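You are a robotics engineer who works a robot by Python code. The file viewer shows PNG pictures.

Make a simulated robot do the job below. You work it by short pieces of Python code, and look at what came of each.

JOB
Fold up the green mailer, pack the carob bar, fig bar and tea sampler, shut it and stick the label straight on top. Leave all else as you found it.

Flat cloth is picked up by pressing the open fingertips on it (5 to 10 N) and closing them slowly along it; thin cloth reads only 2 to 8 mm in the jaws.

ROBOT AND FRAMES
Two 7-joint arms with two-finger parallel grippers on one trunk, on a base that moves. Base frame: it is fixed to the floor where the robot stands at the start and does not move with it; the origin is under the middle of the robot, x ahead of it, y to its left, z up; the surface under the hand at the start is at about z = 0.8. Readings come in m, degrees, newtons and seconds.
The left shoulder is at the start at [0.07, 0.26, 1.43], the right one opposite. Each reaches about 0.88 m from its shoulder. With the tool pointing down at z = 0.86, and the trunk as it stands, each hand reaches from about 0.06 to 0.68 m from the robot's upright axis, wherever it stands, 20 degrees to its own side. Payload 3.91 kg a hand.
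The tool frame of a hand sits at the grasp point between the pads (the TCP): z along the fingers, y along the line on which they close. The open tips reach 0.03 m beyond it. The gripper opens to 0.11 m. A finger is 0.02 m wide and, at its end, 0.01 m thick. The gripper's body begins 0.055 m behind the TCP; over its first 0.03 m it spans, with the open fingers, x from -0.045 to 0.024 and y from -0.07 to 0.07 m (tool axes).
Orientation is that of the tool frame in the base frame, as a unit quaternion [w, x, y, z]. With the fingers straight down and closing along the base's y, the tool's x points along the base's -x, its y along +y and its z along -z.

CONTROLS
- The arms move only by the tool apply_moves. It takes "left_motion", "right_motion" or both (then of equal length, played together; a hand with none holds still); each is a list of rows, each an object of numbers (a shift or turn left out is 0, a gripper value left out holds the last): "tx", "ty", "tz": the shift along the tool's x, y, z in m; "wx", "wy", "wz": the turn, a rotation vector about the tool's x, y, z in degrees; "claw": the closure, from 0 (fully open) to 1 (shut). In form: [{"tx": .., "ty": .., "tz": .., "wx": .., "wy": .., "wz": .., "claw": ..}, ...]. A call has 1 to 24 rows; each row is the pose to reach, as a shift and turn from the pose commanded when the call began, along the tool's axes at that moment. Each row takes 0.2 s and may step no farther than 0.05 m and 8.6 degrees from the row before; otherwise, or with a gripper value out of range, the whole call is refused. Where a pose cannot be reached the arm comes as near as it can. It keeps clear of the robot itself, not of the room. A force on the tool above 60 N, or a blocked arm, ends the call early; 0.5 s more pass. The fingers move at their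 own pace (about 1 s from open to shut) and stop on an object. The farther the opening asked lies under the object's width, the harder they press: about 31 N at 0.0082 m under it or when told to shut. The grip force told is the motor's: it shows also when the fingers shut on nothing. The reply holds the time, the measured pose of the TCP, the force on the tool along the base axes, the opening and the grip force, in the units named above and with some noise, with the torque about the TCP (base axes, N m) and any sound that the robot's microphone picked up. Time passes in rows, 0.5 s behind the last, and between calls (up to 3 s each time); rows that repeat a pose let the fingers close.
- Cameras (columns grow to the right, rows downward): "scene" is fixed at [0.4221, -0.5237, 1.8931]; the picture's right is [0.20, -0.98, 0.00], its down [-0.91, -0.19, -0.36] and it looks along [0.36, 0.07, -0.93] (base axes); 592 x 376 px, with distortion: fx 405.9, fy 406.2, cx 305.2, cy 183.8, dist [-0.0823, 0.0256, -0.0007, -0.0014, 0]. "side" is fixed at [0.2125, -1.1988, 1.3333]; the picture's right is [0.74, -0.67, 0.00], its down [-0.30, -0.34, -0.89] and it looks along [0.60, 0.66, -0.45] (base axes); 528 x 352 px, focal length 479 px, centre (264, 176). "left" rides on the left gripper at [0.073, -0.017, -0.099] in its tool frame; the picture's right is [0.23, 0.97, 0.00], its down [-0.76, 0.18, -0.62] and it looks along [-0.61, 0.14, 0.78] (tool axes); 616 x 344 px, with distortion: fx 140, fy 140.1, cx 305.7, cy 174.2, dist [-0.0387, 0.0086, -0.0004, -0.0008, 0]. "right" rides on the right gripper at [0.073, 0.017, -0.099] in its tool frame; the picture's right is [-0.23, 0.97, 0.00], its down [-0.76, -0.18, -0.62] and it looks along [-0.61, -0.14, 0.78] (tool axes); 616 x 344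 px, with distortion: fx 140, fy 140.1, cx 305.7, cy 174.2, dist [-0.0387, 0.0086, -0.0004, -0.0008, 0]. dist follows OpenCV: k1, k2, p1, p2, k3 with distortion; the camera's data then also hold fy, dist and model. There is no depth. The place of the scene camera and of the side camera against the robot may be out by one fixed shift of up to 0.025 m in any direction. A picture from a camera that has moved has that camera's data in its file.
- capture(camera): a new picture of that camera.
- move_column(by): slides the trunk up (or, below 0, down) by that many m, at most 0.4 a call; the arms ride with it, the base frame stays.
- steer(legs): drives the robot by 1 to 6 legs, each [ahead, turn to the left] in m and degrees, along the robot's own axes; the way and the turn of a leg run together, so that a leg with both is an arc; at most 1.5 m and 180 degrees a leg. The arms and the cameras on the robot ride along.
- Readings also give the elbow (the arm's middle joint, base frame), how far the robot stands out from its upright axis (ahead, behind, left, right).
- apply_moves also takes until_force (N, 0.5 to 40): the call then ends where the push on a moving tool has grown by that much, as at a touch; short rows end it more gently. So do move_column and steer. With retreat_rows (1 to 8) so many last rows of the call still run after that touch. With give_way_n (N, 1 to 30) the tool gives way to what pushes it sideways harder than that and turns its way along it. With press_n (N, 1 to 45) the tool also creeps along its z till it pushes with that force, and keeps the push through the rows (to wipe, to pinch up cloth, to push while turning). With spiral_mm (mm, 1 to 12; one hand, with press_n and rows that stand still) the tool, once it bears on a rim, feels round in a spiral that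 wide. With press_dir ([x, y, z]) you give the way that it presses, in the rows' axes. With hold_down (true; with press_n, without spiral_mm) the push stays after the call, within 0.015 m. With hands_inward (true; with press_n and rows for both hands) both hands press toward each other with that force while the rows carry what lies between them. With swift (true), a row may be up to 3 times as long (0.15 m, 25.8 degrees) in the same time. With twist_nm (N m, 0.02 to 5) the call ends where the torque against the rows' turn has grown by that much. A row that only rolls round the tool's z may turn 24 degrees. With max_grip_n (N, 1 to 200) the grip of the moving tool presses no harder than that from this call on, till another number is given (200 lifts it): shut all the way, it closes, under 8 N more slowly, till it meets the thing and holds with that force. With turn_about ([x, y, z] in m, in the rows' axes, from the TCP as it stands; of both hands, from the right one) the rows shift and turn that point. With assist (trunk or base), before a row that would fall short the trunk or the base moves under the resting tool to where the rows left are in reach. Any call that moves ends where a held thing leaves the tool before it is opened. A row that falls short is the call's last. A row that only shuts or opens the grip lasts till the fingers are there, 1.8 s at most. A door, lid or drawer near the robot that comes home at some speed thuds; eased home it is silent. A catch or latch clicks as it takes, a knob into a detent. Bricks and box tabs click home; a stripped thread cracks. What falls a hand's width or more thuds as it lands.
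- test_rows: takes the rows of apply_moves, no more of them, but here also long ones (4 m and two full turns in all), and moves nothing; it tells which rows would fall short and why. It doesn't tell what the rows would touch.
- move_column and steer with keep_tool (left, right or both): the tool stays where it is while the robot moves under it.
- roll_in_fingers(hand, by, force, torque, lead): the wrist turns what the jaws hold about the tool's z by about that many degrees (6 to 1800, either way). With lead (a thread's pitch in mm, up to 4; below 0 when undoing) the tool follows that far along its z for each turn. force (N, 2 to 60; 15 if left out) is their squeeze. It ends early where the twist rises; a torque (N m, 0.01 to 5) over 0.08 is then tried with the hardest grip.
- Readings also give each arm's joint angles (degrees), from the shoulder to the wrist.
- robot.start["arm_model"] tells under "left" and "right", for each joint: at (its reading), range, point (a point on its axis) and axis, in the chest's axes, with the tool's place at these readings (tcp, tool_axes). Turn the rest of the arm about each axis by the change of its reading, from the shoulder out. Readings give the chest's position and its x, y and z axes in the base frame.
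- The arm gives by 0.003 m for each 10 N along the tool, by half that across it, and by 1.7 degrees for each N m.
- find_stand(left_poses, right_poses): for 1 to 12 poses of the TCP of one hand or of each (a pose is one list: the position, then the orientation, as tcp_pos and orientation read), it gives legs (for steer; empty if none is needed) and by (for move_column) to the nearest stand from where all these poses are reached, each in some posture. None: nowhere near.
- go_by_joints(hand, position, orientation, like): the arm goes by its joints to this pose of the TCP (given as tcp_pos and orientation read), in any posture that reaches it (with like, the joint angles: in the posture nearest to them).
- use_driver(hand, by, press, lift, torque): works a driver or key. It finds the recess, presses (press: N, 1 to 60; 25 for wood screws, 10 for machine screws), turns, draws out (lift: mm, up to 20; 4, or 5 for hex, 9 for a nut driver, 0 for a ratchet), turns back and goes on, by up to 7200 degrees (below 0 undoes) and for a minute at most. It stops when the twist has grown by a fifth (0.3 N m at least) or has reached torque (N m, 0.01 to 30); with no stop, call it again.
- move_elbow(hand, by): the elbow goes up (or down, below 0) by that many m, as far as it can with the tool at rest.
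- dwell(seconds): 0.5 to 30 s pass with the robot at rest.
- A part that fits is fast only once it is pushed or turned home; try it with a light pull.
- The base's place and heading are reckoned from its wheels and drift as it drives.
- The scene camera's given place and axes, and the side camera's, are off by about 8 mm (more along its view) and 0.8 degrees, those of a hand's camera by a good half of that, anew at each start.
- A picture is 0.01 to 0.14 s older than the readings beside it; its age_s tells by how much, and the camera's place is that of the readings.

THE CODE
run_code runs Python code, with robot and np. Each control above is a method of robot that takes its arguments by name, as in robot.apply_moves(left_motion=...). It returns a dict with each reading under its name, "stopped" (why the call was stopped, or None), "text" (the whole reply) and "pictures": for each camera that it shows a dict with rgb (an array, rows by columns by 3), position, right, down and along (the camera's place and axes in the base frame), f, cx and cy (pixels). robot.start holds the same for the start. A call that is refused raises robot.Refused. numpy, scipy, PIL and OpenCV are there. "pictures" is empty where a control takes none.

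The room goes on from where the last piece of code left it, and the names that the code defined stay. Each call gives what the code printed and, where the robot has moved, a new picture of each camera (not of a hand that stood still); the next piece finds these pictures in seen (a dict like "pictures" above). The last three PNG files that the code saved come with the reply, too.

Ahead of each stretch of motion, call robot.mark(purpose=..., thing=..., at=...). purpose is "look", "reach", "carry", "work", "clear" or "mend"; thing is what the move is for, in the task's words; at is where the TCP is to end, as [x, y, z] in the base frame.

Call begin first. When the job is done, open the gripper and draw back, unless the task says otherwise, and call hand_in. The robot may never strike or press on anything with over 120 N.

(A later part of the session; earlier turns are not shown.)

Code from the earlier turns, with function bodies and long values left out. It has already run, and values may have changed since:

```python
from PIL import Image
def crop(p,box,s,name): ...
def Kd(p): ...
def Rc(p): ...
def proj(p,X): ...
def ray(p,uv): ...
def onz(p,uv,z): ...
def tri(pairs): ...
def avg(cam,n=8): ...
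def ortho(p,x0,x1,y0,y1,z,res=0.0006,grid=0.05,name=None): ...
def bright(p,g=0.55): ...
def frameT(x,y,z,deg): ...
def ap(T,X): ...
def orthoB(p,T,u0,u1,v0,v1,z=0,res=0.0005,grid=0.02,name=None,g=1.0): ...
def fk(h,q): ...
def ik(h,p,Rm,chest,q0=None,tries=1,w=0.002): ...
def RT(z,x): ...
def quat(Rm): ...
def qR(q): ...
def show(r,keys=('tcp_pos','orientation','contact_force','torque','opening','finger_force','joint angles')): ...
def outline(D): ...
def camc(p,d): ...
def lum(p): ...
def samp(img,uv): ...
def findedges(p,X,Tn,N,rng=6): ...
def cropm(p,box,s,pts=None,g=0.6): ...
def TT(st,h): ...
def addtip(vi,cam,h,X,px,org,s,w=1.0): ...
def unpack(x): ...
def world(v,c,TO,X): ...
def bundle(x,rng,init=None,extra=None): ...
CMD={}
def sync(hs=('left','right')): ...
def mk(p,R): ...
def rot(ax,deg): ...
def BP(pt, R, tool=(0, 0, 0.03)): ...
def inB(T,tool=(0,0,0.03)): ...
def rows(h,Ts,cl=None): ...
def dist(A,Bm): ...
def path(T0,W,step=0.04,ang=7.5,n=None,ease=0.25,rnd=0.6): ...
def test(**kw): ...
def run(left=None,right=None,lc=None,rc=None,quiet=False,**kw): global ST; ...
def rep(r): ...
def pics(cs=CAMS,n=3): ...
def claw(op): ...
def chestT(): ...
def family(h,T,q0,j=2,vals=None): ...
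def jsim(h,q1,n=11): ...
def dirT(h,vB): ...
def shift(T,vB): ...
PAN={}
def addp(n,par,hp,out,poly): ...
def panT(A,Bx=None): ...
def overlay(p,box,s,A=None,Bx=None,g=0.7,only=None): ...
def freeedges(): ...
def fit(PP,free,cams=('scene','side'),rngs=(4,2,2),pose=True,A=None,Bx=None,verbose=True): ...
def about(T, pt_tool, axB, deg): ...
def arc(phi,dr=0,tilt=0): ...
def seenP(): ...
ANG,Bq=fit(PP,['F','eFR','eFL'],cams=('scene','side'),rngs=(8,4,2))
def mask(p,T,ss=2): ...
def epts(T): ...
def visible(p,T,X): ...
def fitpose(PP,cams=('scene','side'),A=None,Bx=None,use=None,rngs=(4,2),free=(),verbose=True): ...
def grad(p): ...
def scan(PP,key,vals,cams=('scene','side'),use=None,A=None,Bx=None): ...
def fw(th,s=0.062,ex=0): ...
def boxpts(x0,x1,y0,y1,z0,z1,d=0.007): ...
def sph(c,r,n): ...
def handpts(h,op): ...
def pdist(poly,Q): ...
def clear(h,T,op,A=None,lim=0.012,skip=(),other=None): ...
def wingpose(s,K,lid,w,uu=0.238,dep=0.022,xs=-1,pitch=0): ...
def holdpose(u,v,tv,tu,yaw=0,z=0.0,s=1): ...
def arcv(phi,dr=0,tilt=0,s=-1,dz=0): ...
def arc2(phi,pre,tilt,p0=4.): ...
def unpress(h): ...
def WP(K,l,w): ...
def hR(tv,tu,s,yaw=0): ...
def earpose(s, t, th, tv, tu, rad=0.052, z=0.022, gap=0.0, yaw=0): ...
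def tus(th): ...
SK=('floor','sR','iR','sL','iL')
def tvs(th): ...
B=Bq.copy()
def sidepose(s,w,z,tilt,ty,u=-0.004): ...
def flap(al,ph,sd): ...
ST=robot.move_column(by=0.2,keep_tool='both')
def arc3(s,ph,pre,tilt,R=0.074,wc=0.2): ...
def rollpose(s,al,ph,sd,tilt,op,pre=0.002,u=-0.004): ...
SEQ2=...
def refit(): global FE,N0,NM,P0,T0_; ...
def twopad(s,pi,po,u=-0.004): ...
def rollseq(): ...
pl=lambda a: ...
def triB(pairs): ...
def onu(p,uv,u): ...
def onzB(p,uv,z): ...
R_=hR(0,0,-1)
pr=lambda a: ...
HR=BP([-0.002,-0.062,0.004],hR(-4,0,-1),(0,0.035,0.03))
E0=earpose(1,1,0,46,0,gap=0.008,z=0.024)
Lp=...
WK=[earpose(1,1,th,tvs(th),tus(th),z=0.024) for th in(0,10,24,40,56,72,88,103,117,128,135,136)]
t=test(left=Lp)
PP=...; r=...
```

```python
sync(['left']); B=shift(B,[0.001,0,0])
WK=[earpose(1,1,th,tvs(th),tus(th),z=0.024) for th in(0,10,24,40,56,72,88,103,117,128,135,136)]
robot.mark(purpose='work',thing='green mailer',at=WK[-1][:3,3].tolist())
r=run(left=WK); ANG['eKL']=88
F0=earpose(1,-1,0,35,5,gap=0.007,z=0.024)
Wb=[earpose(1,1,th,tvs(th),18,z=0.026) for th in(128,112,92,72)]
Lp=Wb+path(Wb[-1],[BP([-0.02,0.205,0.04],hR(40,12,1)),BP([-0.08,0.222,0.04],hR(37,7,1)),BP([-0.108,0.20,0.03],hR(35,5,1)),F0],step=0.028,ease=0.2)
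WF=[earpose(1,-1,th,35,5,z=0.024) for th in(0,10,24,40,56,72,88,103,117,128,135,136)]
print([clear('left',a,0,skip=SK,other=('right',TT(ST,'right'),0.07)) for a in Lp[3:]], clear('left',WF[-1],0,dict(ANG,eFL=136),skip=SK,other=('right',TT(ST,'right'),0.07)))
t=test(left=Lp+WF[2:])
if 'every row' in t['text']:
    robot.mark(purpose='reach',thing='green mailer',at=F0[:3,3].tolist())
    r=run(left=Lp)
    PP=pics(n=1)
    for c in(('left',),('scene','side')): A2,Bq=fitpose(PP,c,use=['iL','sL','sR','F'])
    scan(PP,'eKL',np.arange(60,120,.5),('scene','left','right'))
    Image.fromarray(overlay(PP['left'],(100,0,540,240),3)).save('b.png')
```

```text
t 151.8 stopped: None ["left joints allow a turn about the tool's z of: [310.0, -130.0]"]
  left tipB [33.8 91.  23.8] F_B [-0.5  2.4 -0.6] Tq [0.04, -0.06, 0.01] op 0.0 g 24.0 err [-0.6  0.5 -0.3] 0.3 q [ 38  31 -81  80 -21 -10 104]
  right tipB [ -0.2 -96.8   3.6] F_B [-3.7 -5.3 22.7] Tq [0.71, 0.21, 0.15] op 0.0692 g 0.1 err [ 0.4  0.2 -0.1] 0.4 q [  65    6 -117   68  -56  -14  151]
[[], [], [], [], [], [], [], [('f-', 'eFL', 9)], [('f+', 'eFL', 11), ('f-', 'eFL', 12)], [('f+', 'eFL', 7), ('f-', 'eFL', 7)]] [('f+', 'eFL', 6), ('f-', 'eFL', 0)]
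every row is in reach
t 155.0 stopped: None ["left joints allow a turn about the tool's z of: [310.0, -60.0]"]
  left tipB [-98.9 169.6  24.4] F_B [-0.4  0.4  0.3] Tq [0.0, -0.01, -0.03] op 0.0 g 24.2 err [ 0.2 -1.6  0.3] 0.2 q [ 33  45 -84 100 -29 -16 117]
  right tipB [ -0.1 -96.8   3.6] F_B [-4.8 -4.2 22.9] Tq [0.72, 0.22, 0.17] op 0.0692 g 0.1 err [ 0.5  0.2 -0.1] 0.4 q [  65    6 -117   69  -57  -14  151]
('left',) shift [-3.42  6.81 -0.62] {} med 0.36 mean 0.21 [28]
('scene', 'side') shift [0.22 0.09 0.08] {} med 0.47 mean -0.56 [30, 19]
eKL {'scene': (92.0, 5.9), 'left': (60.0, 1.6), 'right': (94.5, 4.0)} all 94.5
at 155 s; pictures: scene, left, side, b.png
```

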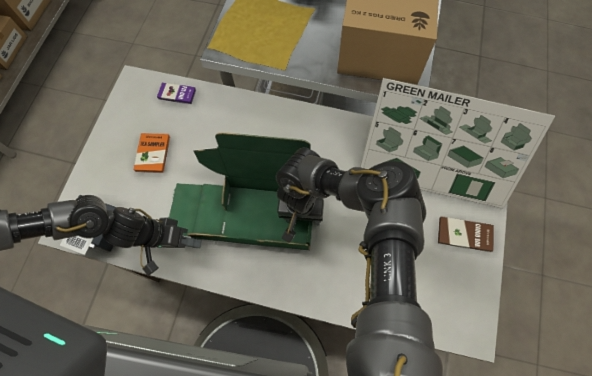

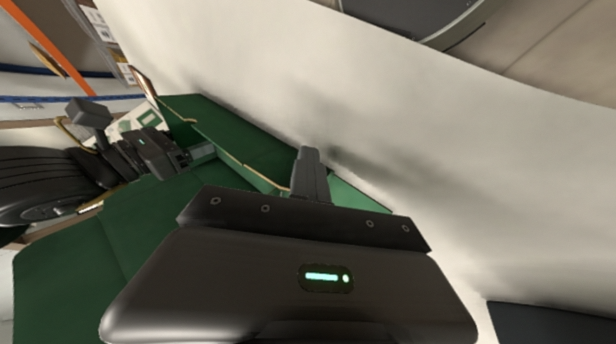

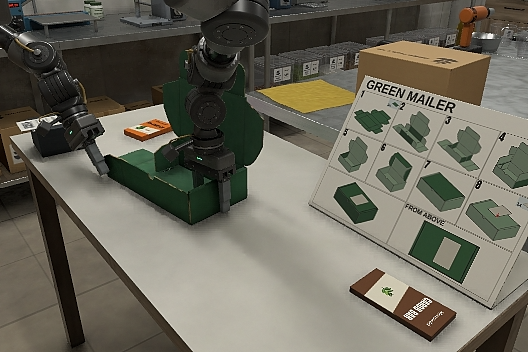

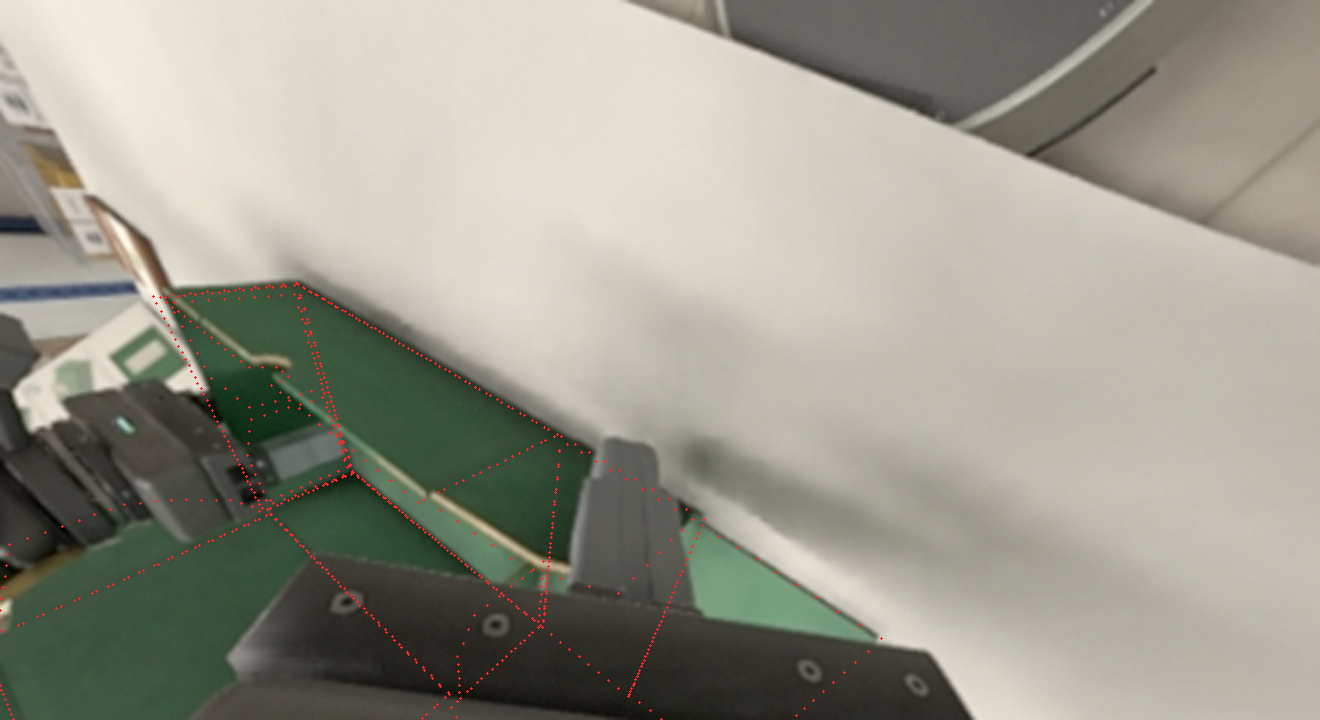

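```python
WF=[earpose(1,-1,th,35,5,z=0.024) for th in(0,10,24,40,56,72,88,103,117,127,133,134)]
robot.mark(purpose='work',thing='green mailer',at=WF[-1][:3,3].tolist())
r=run(left=WF); ANG.update(eFL=88,eKL=92)
Wb=[earpose(1,-1,th,35,5,z=0.026) for th in(126,110,90,72)]
H0=sidepose(1,0.282,0.008,-1,0.01)
Lp=Wb+path(Wb[-1],[sidepose(1,0.245,0.028,12,0.01),H0],step=0.03,ease=0.3)
chk=[sidepose(1,*flap(a,p,0.058),t,0.01) for a,p,t in((0,45,8),(45,50,8),(90,55,5))]+[BP([-0.004,0.10,0.05],hR(0,0,1)),BP([-0.004,0.118,0.007],hR(0,0,1))]
t=test(left=Lp+chk)
if 'every row' in t['text']:
    robot.mark(purpose='reach',thing='green mailer',at=H0[:3,3].tolist())
    r=run(left=Lp)
    PP=pics(n=1)
    for c in(('left',),('scene','side')): A2,Bq=fitpose(PP,c,use=['iL','sL','sR','F'])
    scan(PP,'eKL',np.arange(60,120,.5),('scene','left','right'));scan(PP,'eFL',np.arange(60,120,.5),('scene','left','right'))
    orthoB(PP['left'],B,-0.09,0.09,0.11,0.32,res=0.0002,grid=0.01,g=0.8,name='a.png')
    Image.fromarray(overlay(PP['left'],(40,0,400,260),3)).save('b.png')
```

```text
t 157.6 stopped: None ["left joints allow a turn about the tool's z of: [320.0, -100.0]"]
  left tipB [-30.8  94.   24.6] F_B [ 0.4  2.1 -1.2] Tq [0.03, -0.02, 0.01] op 0.0 g 24.1 err [ 0.8 -0.   0.5] 0.2 q [ 40  32 -82  88 -35 -15 121]
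  right tipB [ -0.  -96.6   3.6] F_B [-4.2 -4.2 23.5] Tq [0.73, 0.19, 0.13] op 0.0692 g 0.2 err [ 0.5  0.3 -0.1] 0.4 q [  65    6 -117   68  -56  -14  151]
every row is in reach
t 160.5 stopped: None ["left joints allow a turn about the tool's z of: [330.0, -50.0]"]
  left tipB [ -4.  292.5   7.2] F_B [-0.   0.8  0.2] Tq [0.0, -0.02, 0.0] op 0.0 g 24.6 err [ 0.   0.6 -1. ] 0.2 q [ 52  34 -90  82 -63 -27 134]
  right tipB [ -0.3 -97.4   1.9] F_B [-4.6 -5.2 23.9] Tq [0.71, 0.18, 0.15] op 0.0692 g 0.0 err [ 0.3 -0.4 -1.8] 0.4 q [  65    6 -117   68  -56  -14  151]
('left',) shift [-2.36  2.86 -0.76] {} med 0.42 mean -0.03 [17]
('scene', 'side') shift [-0.95 -1.62 -0.3 ] {} med 0.55 mean -0.53 [35, 31]
eKL {'scene': (92.0, 5.1), 'left': (88.0, 6.6), 'right': (94.5, 4.0)} all 88.5
eFL {'scene': (91.0, 5.8), 'left': (88.0, 3.8), 'right': (89.0, 1.4)} all 88.5
at 160 s; pictures: scene, left, side, a.png, b.png
```

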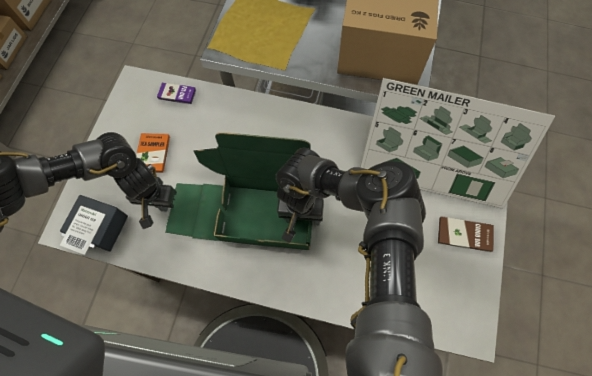

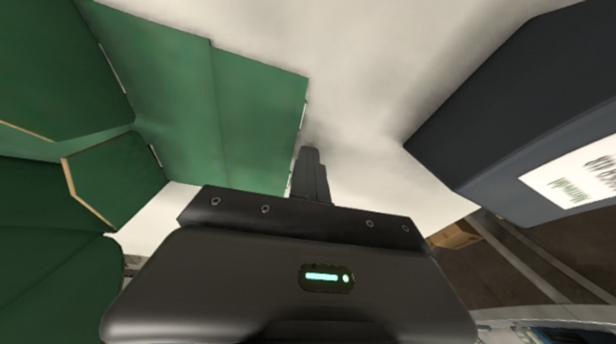

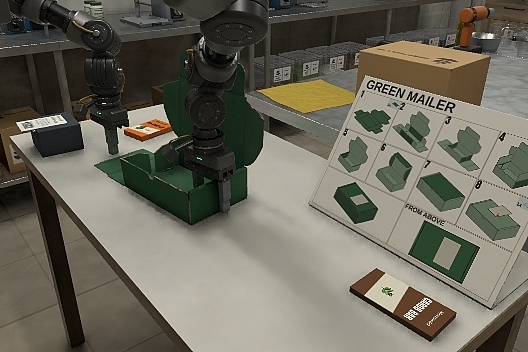

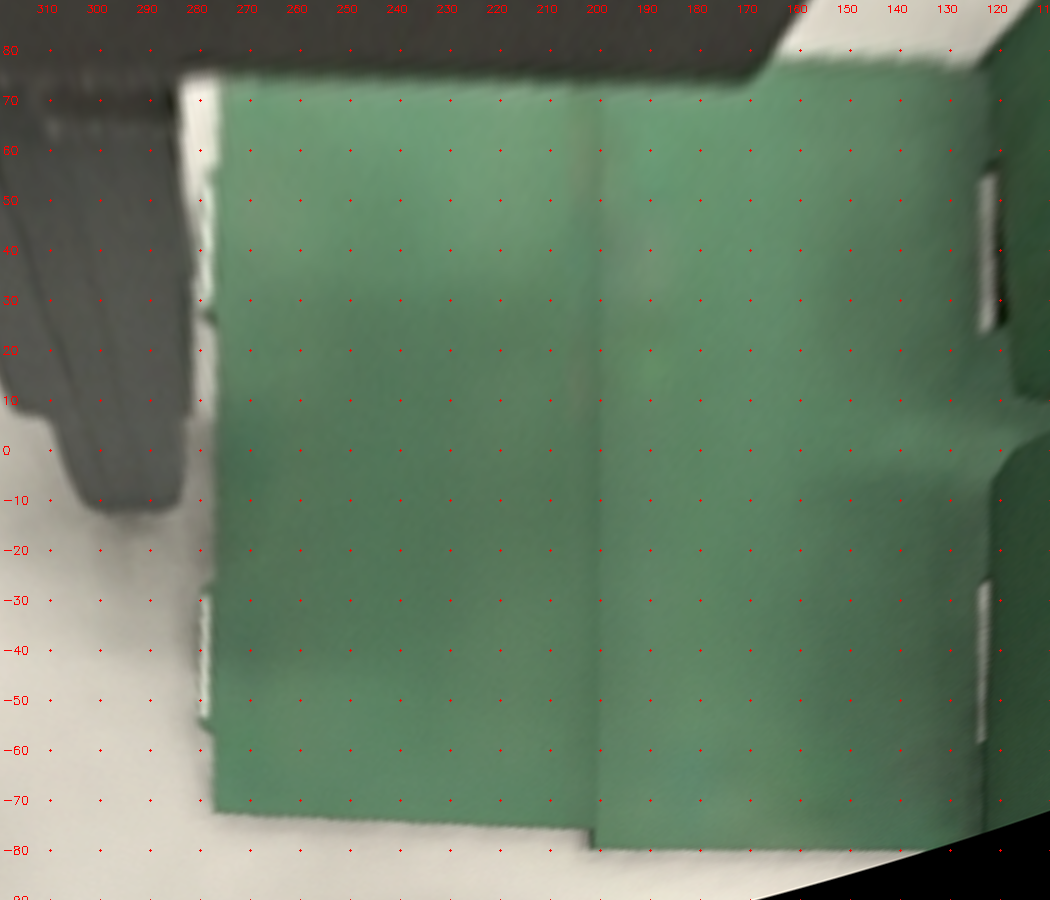

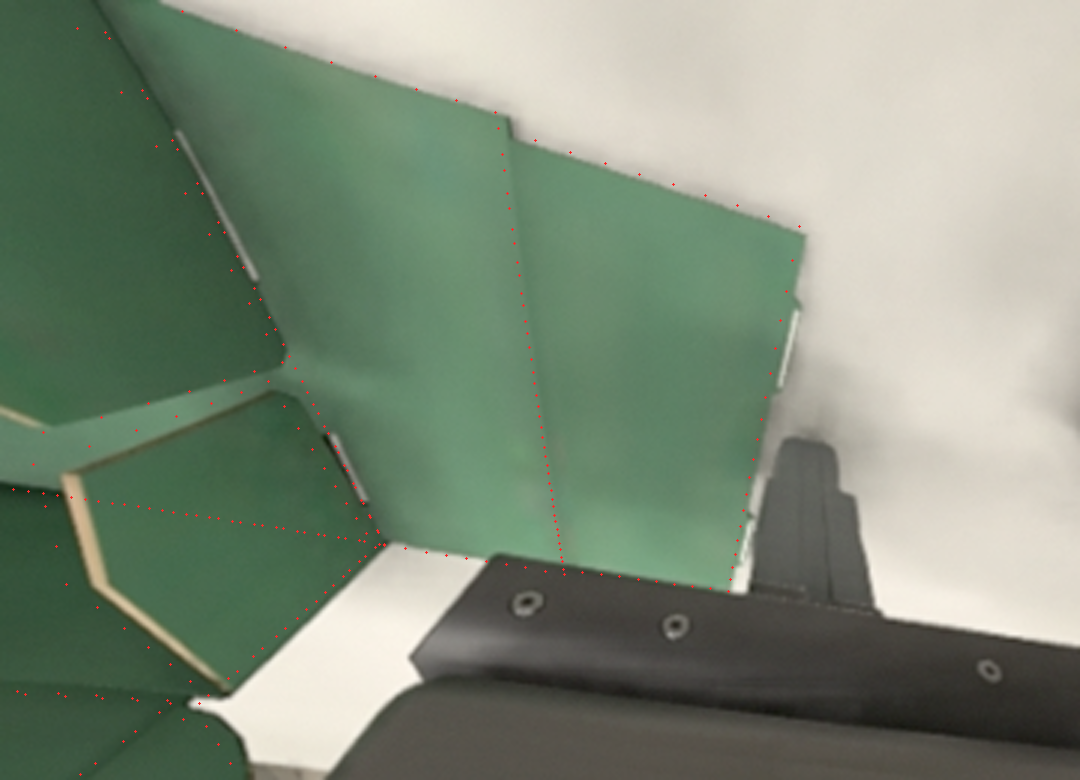

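```python
B=shift(B,[0,0.0022,0])
robot.mark(purpose='reach',thing='green mailer',at=sidepose(1,0.274,-0.001,-1,0.01)[:3,3].tolist())
W=[sidepose(1,w,z,-1,0.01) for w,z in((0.278,0.005),(0.2765,0.001),(0.2755,-0.002),(0.274,-0.004),(0.271,-0.004),(0.267,-0.004),(0.264,-0.004),(0.263,-0.004))]
r=run(left=W)
print(inB(TT(ST,'left'),(0,-.01,.03))*1000)
```

```text
t 162.1 stopped: None ["left joints allow a turn about the tool's z of: [330.0, -70.0]"]
  left tipB [ -4.4 283.6  -0.6] F_B [ 0.7 16.7 11.6] Tq [0.41, 0.01, -0.02] op 0.0 g 23.5 err [-0.4 10.1  3.2] 0.9 q [ 51  32 -90  79 -63 -28 134]
  right tipB [ -0.3 -99.3   2. ] F_B [-4.5 -7.5 25.1] Tq [0.7, 0.22, 0.11] op 0.0686 g 0.1 err [ 0.2 -0.  -1.7] 0.3 q [  65    6 -117   68  -56  -14  151]
[ -4.3568 273.5662  -0.905 ]
at 162 s; pictures: scene, left, side
```

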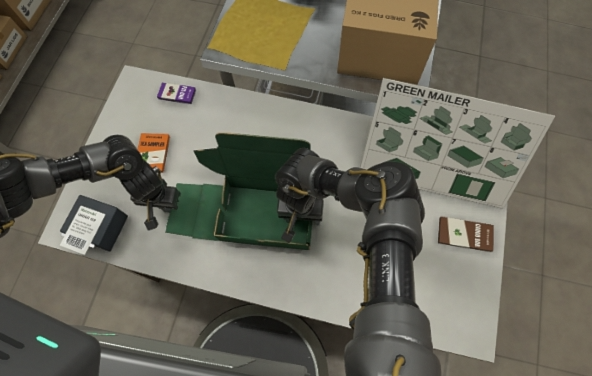

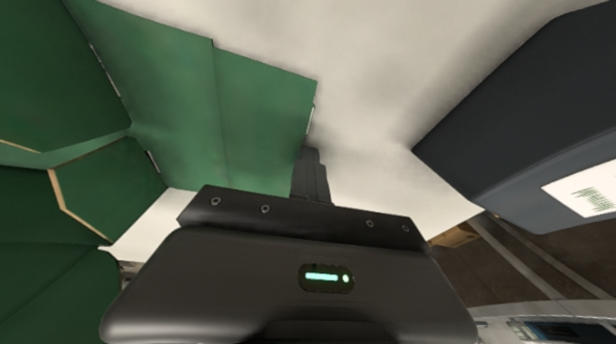

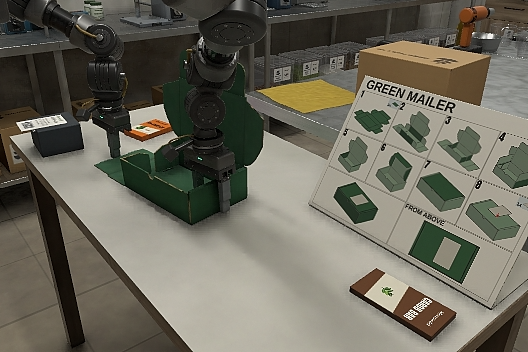

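```python
W=[arc3(1,ph,pre,t) for ph,pre,t in((6,0.009,1),(15,0.008,4),(25,0.008,7),(34,0.008,9),(42,0.008,10))]
robot.mark(purpose='work',thing='green mailer',at=W[-1][:3,3].tolist())
r=run(left=W)
F=np.array(ST['left_contact_force'])@B[:3,:3]
if F[1]>2.5:
    SEQ3=SEQ2[:5]+[(58,48,.055,5,0.016,.002),(69,49,.055,4,0.036,.002),(79,51,.054,3,0.054,.002),(86,56,.053,3,0.068,.002),(89,65,.052,4,0.078,.002),(89,75,.051,6,0.082,.002)]
    W=[rollpose(1,*a) for a in SEQ3]; C=[claw(a[4]) for a in SEQ3]
    L=[((0.078,0.087),(0.156,0.073)),((0.078,0.084),(0.154,0.063)),((0.078,0.084),(0.146,0.062)),((0.077,0.083),(0.138,0.063)),((0.076,0.082),(0.130,0.064)),((0.075,0.079),(0.125,0.063)),((0.074,0.077),(0.1235,0.062))]
    WW=[twopad(1,*a) for a in L]; W+=[a[0] for a in WW]; C+=[claw(a[1]) for a in WW]
    print([clear('left',w,.11*(1-c),other=('right',TT(ST,'right'),0.07),skip=('iL','sL')) for w,c in zip(W,C)])
    t=test(left=W)
    if 'every row' in t['text']:
        robot.mark(purpose='work',thing='green mailer',at=W[-1][:3,3].tolist())
        r=run(left=W,lc=C)
        addp('sL','floor',(0,121.5),(0,1),[(-80,121.5),(80,121.5),(80,196.5),(-80,196.5)])
        addp('iL','sL',(0,199.5),(0,1),[(-76,202),(76,202),(73,274),(-73,274)]); refit(); ANG.update(sL=89,iL=97)
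        PP=pics(n=1); Image.fromarray(overlay(PP['left'],(180,20,420,230),4)).save('b.png');Image.fromarray(overlay(PP['right'],(400,20,616,230),4)).save('c.png')
```

```text
t 163.6 stopped: None ["left joints allow a turn about the tool's z of: [330.0, -40.0]"]
  left tipB [ -4.7 264.9  44.3] F_B [-1.6  9.4  6.4] Tq [0.22, 0.06, -0.01] op 0.0 g 23.9 err [-0.5  5.6  0.2] 0.7 q [ 53  39 -87  89 -61 -20 134]
  right tipB [ -0.3 -99.5   2. ] F_B [-1.4 -6.2 25.4] Tq [0.71, 0.18, 0.14] op 0.0689 g 0.0 err [ 0.2 -0.2 -1.7] 0.3 q [  65    6 -117   68  -56  -14  151]
[[], [], [], [], [], [], [], [], [], [], [], [], [], [], [], [('f+', 'eFL', 8)], [('f+', 'eFL', 3), ('f+', 'eKL', 8)], [('f+', 'eFL', 2), ('f+', 'eKL', 7)]]
every row is in reach
t 167.7 stopped: None ["left joints allow a turn about the tool's z of: [340.0, -30.0]"]
  left tipB [-3.4 99.7 69.6] F_B [-0.2  0.1  0.3] Tq [0.0, 0.02, 0.01] op 0.0525 g 0.0 err [0.7 1.  0.1] 0.2 q [ 59  24 -94  88 -56 -19 148]
  right tipB [ -0.3 -99.6   1.8] F_B [-3.1 -5.1 24. ] Tq [0.73, 0.18, 0.12] op 0.069 g 0.0 err [ 0.3 -0.4 -1.9] 0.4 q [  65    6 -117   68  -56  -14  151]
at 168 s; pictures: scene, left, side, b.png, c.png
```

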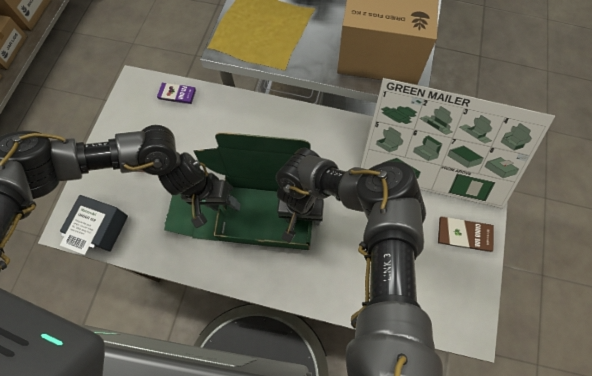

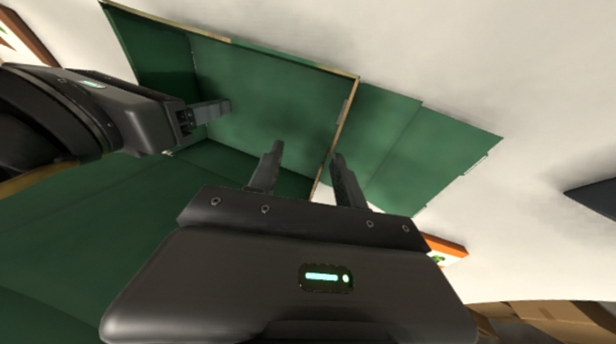

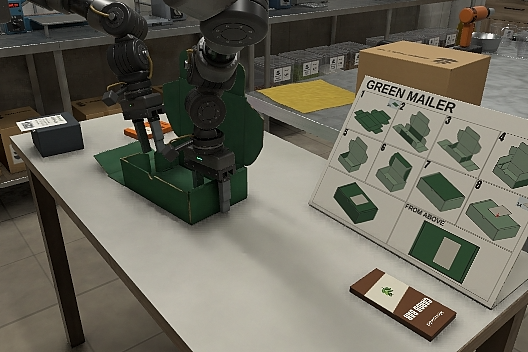

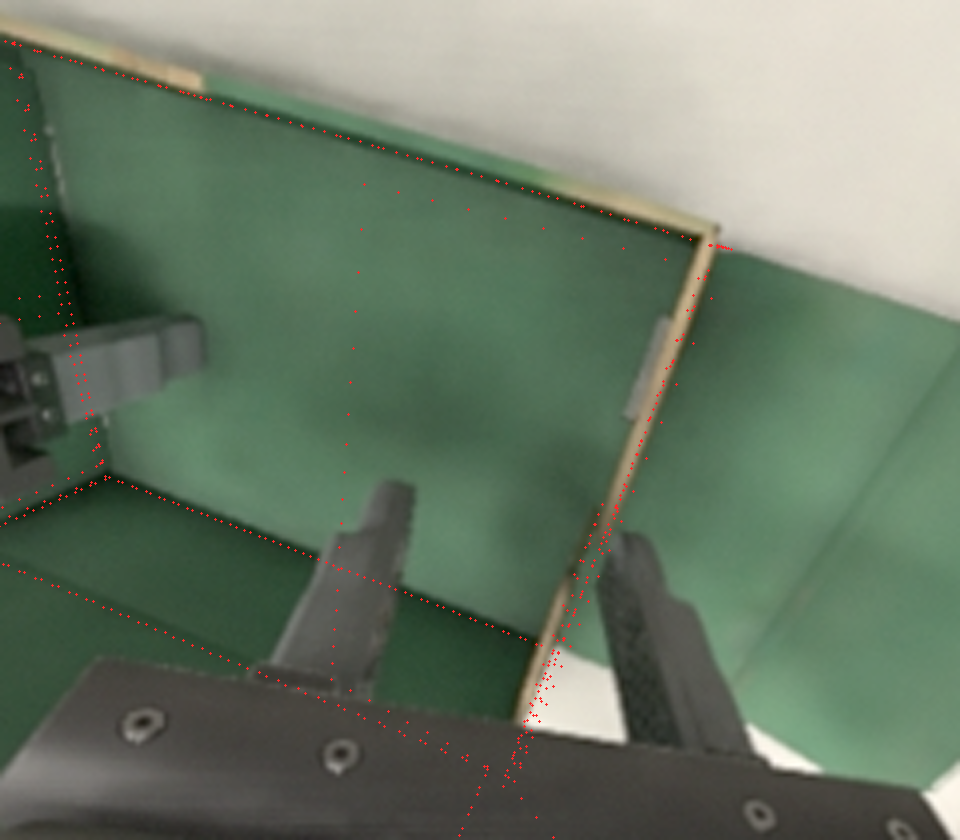

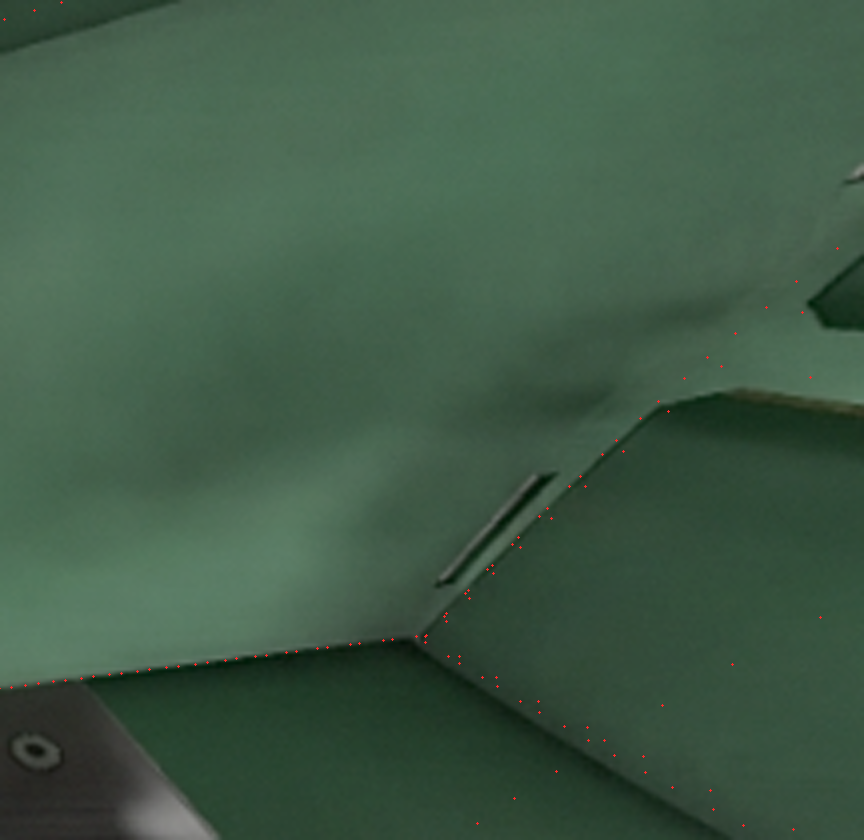

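```python
import inspect
print(ANG)
PP=pics(['scene','side','left','right'],1) if True else None
print(type(PP), list(PP.keys()) if isinstance(PP,dict) else len(PP))
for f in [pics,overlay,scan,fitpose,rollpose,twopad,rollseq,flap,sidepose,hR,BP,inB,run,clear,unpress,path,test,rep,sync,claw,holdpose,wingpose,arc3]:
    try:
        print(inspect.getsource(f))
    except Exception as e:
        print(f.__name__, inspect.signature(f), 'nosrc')
```

```text
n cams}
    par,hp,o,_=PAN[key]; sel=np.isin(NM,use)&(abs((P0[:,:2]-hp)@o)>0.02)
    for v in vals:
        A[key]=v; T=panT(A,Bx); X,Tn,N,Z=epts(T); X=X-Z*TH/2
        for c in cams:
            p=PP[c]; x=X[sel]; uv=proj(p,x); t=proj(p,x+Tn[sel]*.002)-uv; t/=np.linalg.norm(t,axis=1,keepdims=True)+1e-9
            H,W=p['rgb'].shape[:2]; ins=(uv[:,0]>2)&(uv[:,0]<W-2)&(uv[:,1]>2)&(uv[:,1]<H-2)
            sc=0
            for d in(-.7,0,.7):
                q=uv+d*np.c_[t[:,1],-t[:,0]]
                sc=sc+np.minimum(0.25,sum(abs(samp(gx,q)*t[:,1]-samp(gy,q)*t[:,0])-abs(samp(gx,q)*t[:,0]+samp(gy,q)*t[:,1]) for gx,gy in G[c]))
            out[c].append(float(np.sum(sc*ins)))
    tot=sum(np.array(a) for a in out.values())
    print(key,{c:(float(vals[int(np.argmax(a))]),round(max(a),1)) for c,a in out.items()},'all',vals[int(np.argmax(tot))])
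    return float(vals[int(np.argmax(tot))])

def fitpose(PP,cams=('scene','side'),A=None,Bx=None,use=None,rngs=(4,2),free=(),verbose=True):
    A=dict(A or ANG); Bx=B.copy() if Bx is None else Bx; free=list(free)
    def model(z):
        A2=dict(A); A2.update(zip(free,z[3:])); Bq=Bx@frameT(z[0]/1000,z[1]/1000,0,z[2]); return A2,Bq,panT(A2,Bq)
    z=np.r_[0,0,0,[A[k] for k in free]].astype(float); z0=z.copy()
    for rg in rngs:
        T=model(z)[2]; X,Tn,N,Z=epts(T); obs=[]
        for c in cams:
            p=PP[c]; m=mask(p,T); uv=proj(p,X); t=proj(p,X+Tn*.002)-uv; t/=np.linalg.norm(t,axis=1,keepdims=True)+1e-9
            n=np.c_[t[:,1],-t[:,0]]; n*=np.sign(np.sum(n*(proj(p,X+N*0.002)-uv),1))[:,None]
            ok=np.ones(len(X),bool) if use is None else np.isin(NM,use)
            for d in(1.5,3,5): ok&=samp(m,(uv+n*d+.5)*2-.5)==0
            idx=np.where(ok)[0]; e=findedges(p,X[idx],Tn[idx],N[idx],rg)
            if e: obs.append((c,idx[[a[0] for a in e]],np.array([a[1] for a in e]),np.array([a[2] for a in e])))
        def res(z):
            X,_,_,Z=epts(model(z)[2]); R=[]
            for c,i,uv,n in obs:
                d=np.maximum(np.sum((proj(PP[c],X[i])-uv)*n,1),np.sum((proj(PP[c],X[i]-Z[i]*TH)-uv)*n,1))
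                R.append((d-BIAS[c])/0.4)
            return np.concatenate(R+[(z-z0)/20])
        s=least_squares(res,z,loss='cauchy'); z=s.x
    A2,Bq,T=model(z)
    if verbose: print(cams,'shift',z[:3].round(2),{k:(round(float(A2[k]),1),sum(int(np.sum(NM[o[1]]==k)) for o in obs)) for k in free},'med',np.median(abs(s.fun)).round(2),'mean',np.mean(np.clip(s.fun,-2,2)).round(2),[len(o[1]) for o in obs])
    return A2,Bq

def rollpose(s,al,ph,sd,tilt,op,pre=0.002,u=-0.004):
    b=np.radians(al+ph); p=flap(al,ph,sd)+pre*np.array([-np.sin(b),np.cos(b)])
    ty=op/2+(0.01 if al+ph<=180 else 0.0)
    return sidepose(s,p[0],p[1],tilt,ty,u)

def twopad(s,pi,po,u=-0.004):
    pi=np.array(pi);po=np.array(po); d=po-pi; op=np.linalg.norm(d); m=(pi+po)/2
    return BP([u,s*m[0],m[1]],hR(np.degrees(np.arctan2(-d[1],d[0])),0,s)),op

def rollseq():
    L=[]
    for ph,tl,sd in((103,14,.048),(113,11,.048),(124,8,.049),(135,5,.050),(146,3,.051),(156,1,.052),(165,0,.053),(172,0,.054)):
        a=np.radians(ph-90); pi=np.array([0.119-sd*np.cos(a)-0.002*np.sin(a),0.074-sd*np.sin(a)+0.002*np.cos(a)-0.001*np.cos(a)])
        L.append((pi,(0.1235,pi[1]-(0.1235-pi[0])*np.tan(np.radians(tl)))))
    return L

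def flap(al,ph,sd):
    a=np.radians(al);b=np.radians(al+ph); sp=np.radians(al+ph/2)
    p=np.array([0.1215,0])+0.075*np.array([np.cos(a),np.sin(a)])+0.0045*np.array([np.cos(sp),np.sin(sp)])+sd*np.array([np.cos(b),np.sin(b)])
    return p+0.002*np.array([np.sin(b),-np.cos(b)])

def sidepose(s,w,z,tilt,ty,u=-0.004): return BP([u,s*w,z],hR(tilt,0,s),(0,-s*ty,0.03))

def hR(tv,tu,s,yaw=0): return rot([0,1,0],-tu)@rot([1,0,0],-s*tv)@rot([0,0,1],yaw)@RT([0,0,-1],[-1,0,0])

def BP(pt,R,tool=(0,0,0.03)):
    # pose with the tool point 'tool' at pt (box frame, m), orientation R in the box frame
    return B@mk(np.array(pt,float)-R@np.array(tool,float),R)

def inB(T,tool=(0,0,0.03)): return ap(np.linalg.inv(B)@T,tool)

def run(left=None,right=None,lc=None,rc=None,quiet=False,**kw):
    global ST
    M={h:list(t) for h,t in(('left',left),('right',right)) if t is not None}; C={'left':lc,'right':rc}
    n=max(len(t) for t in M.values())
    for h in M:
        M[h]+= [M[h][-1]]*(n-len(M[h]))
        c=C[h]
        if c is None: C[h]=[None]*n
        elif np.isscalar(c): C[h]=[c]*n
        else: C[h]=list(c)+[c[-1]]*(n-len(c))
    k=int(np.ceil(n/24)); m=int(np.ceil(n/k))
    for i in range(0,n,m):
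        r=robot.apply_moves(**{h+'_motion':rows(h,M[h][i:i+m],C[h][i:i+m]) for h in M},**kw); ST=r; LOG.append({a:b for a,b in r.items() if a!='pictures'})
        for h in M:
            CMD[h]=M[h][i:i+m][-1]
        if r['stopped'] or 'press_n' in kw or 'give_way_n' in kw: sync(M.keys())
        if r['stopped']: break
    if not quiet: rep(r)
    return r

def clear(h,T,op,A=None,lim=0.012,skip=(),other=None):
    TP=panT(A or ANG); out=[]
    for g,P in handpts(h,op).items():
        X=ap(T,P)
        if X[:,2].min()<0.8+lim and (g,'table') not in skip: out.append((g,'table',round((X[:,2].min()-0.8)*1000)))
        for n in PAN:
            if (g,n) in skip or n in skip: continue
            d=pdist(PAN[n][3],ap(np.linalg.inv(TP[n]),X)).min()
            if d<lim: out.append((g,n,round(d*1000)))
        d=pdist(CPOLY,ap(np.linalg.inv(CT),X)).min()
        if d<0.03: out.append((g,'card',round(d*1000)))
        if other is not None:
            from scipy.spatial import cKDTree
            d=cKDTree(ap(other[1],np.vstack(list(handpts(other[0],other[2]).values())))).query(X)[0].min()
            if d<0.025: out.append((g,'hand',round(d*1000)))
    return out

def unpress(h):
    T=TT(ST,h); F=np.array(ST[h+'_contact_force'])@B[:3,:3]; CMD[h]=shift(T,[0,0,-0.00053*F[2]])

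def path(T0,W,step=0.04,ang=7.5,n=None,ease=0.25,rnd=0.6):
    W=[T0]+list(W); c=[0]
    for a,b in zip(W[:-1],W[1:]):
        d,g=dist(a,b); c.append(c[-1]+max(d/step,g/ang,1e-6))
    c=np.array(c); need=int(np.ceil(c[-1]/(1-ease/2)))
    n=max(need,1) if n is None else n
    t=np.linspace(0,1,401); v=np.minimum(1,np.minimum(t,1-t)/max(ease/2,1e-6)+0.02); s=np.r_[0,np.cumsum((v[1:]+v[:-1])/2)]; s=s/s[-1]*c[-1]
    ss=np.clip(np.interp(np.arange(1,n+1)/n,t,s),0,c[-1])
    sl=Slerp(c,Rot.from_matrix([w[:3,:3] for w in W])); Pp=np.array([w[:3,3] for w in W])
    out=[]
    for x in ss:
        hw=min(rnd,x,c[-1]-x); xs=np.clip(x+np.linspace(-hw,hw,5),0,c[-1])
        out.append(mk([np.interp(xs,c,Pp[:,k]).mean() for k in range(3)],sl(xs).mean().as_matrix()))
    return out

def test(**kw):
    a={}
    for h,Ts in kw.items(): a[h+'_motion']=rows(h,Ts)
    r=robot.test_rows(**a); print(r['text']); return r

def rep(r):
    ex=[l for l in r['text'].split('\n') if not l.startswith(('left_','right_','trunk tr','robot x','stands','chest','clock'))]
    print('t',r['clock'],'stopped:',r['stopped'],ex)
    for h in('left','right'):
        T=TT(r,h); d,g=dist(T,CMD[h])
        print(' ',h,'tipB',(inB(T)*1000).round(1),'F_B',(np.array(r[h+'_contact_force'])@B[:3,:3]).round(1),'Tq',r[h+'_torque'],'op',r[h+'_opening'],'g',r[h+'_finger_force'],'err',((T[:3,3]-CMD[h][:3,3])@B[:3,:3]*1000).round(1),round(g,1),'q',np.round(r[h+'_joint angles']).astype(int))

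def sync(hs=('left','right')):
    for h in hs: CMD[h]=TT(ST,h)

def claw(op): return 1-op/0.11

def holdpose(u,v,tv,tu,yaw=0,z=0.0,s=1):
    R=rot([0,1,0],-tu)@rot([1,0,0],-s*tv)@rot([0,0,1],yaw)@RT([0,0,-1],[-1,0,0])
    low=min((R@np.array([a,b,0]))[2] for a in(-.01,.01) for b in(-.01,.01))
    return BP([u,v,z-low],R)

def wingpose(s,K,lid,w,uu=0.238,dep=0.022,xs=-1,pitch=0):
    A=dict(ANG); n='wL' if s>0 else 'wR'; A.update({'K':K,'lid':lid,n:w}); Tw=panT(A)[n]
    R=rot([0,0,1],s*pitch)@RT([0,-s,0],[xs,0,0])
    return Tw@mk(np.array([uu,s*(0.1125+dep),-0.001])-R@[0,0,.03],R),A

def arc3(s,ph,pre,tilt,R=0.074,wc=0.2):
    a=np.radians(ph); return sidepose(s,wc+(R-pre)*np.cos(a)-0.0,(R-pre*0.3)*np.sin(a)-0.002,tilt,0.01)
at 168 s; pictures: none, as the robot has not moved
```

```python
print(ANG)
print({k:(v[0],v[1],v[2]) for k,v in PAN.items()})
rep(ST)
```

```text
{'F': 90, 'K': 88.5, 'lid': -1, 'tuck': 0.0, 'eFL': 88, 'eKL': 92, 'sL': 89, 'iL': 97, 'wL': 0, 'eFR': 88, 'eKR': 88, 'sR': 90, 'iR': 180, 'wR': 11}
{'floor': (None, array([0., 0.]), array([0., 0.])), 'F': ('floor', array([-0.0796,  0.    ]), array([-1.,  0.])), 'K': ('floor', array([0.0796, 0.    ]), array([1., 0.])), 'lid': ('K', array([0.1533, 0.    ]), array([1., 0.])), 'tuck': ('lid', array([0.3075, 0.    ]), array([1., 0.])), 'eFL': ('F', array([0.    , 0.1193]), array([0., 1.])), 'eKL': ('K', array([0.    , 0.1193]), array([0., 1.])), 'sL': ('floor', array([0.    , 0.1215]), array([0., 1.])), 'iL': ('sL', array([0.    , 0.1995]), array([0., 1.])), 'wL': ('lid', array([0.    , 0.1125]), array([0., 1.])), 'eFR': ('F', array([ 0.    , -0.1193]), array([ 0., -1.])), 'eKR': ('K', array([ 0.    , -0.1193]), array([ 0., -1.])), 'sR': ('floor', array([ 0.    , -0.1215]), array([ 0., -1.])), 'iR': ('sR',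 array([ 0.    , -0.1995]), array([ 0., -1.])), 'wR': ('lid', array([ 0.    , -0.1125]), array([ 0., -1.]))}
t 167.7 stopped: None ["left joints allow a turn about the tool's z of: [340.0, -30.0]"]
  left tipB [-3.4 99.7 69.6] F_B [-0.2  0.1  0.3] Tq [0.0, 0.02, 0.01] op 0.0525 g 0.0 err [0.7 1.  0.1] 0.2 q [ 59  24 -94  88 -56 -19 148]
  right tipB [ -0.3 -99.6   1.8] F_B [-3.1 -5.1 24. ] Tq [0.73, 0.18, 0.12] op 0.069 g 0.0 err [ 0.3 -0.4 -1.9] 0.4 q [  65    6 -117   68  -56  -14  151]
at 168 s; pictures: none, as the robot has not moved
```

```python
PP=pics(['scene','side','left'],3)
ANG.update(sL=0,iL=20)
for k in range(2):
    ANG['sL']=scan(PP,'sL',np.arange(-2,40,1.),('scene','left'),['sL'],ANG)
    ANG['iL']=scan(PP,'iL',np.arange(0,100,1.),('scene','left'),['iL'],ANG)
Image.fromarray(np.asarray(overlay(PP['scene'],(130,90,400,300),4))).save('a.png')
Image.fromarray(np.asarray(overlay(PP['left'],(0,0,616,344),2))).save('b.png')
Image.fromarray(np.asarray(overlay(PP['side'],(100,40,400,280),4))).save('c.png')
```

```text
sL {'scene': (-2.0, 3.9), 'left': (-2.0, 5.0)} all -2.0
iL {'scene': (28.0, 10.1), 'left': (23.0, 14.2)} all 24.0
sL {'scene': (-2.0, 3.9), 'left': (-2.0, 5.0)} all -2.0
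iL {'scene': (28.0, 10.1), 'left': (23.0, 14.2)} all 24.0
at 168 s; pictures: a.png, b.png, c.png
```

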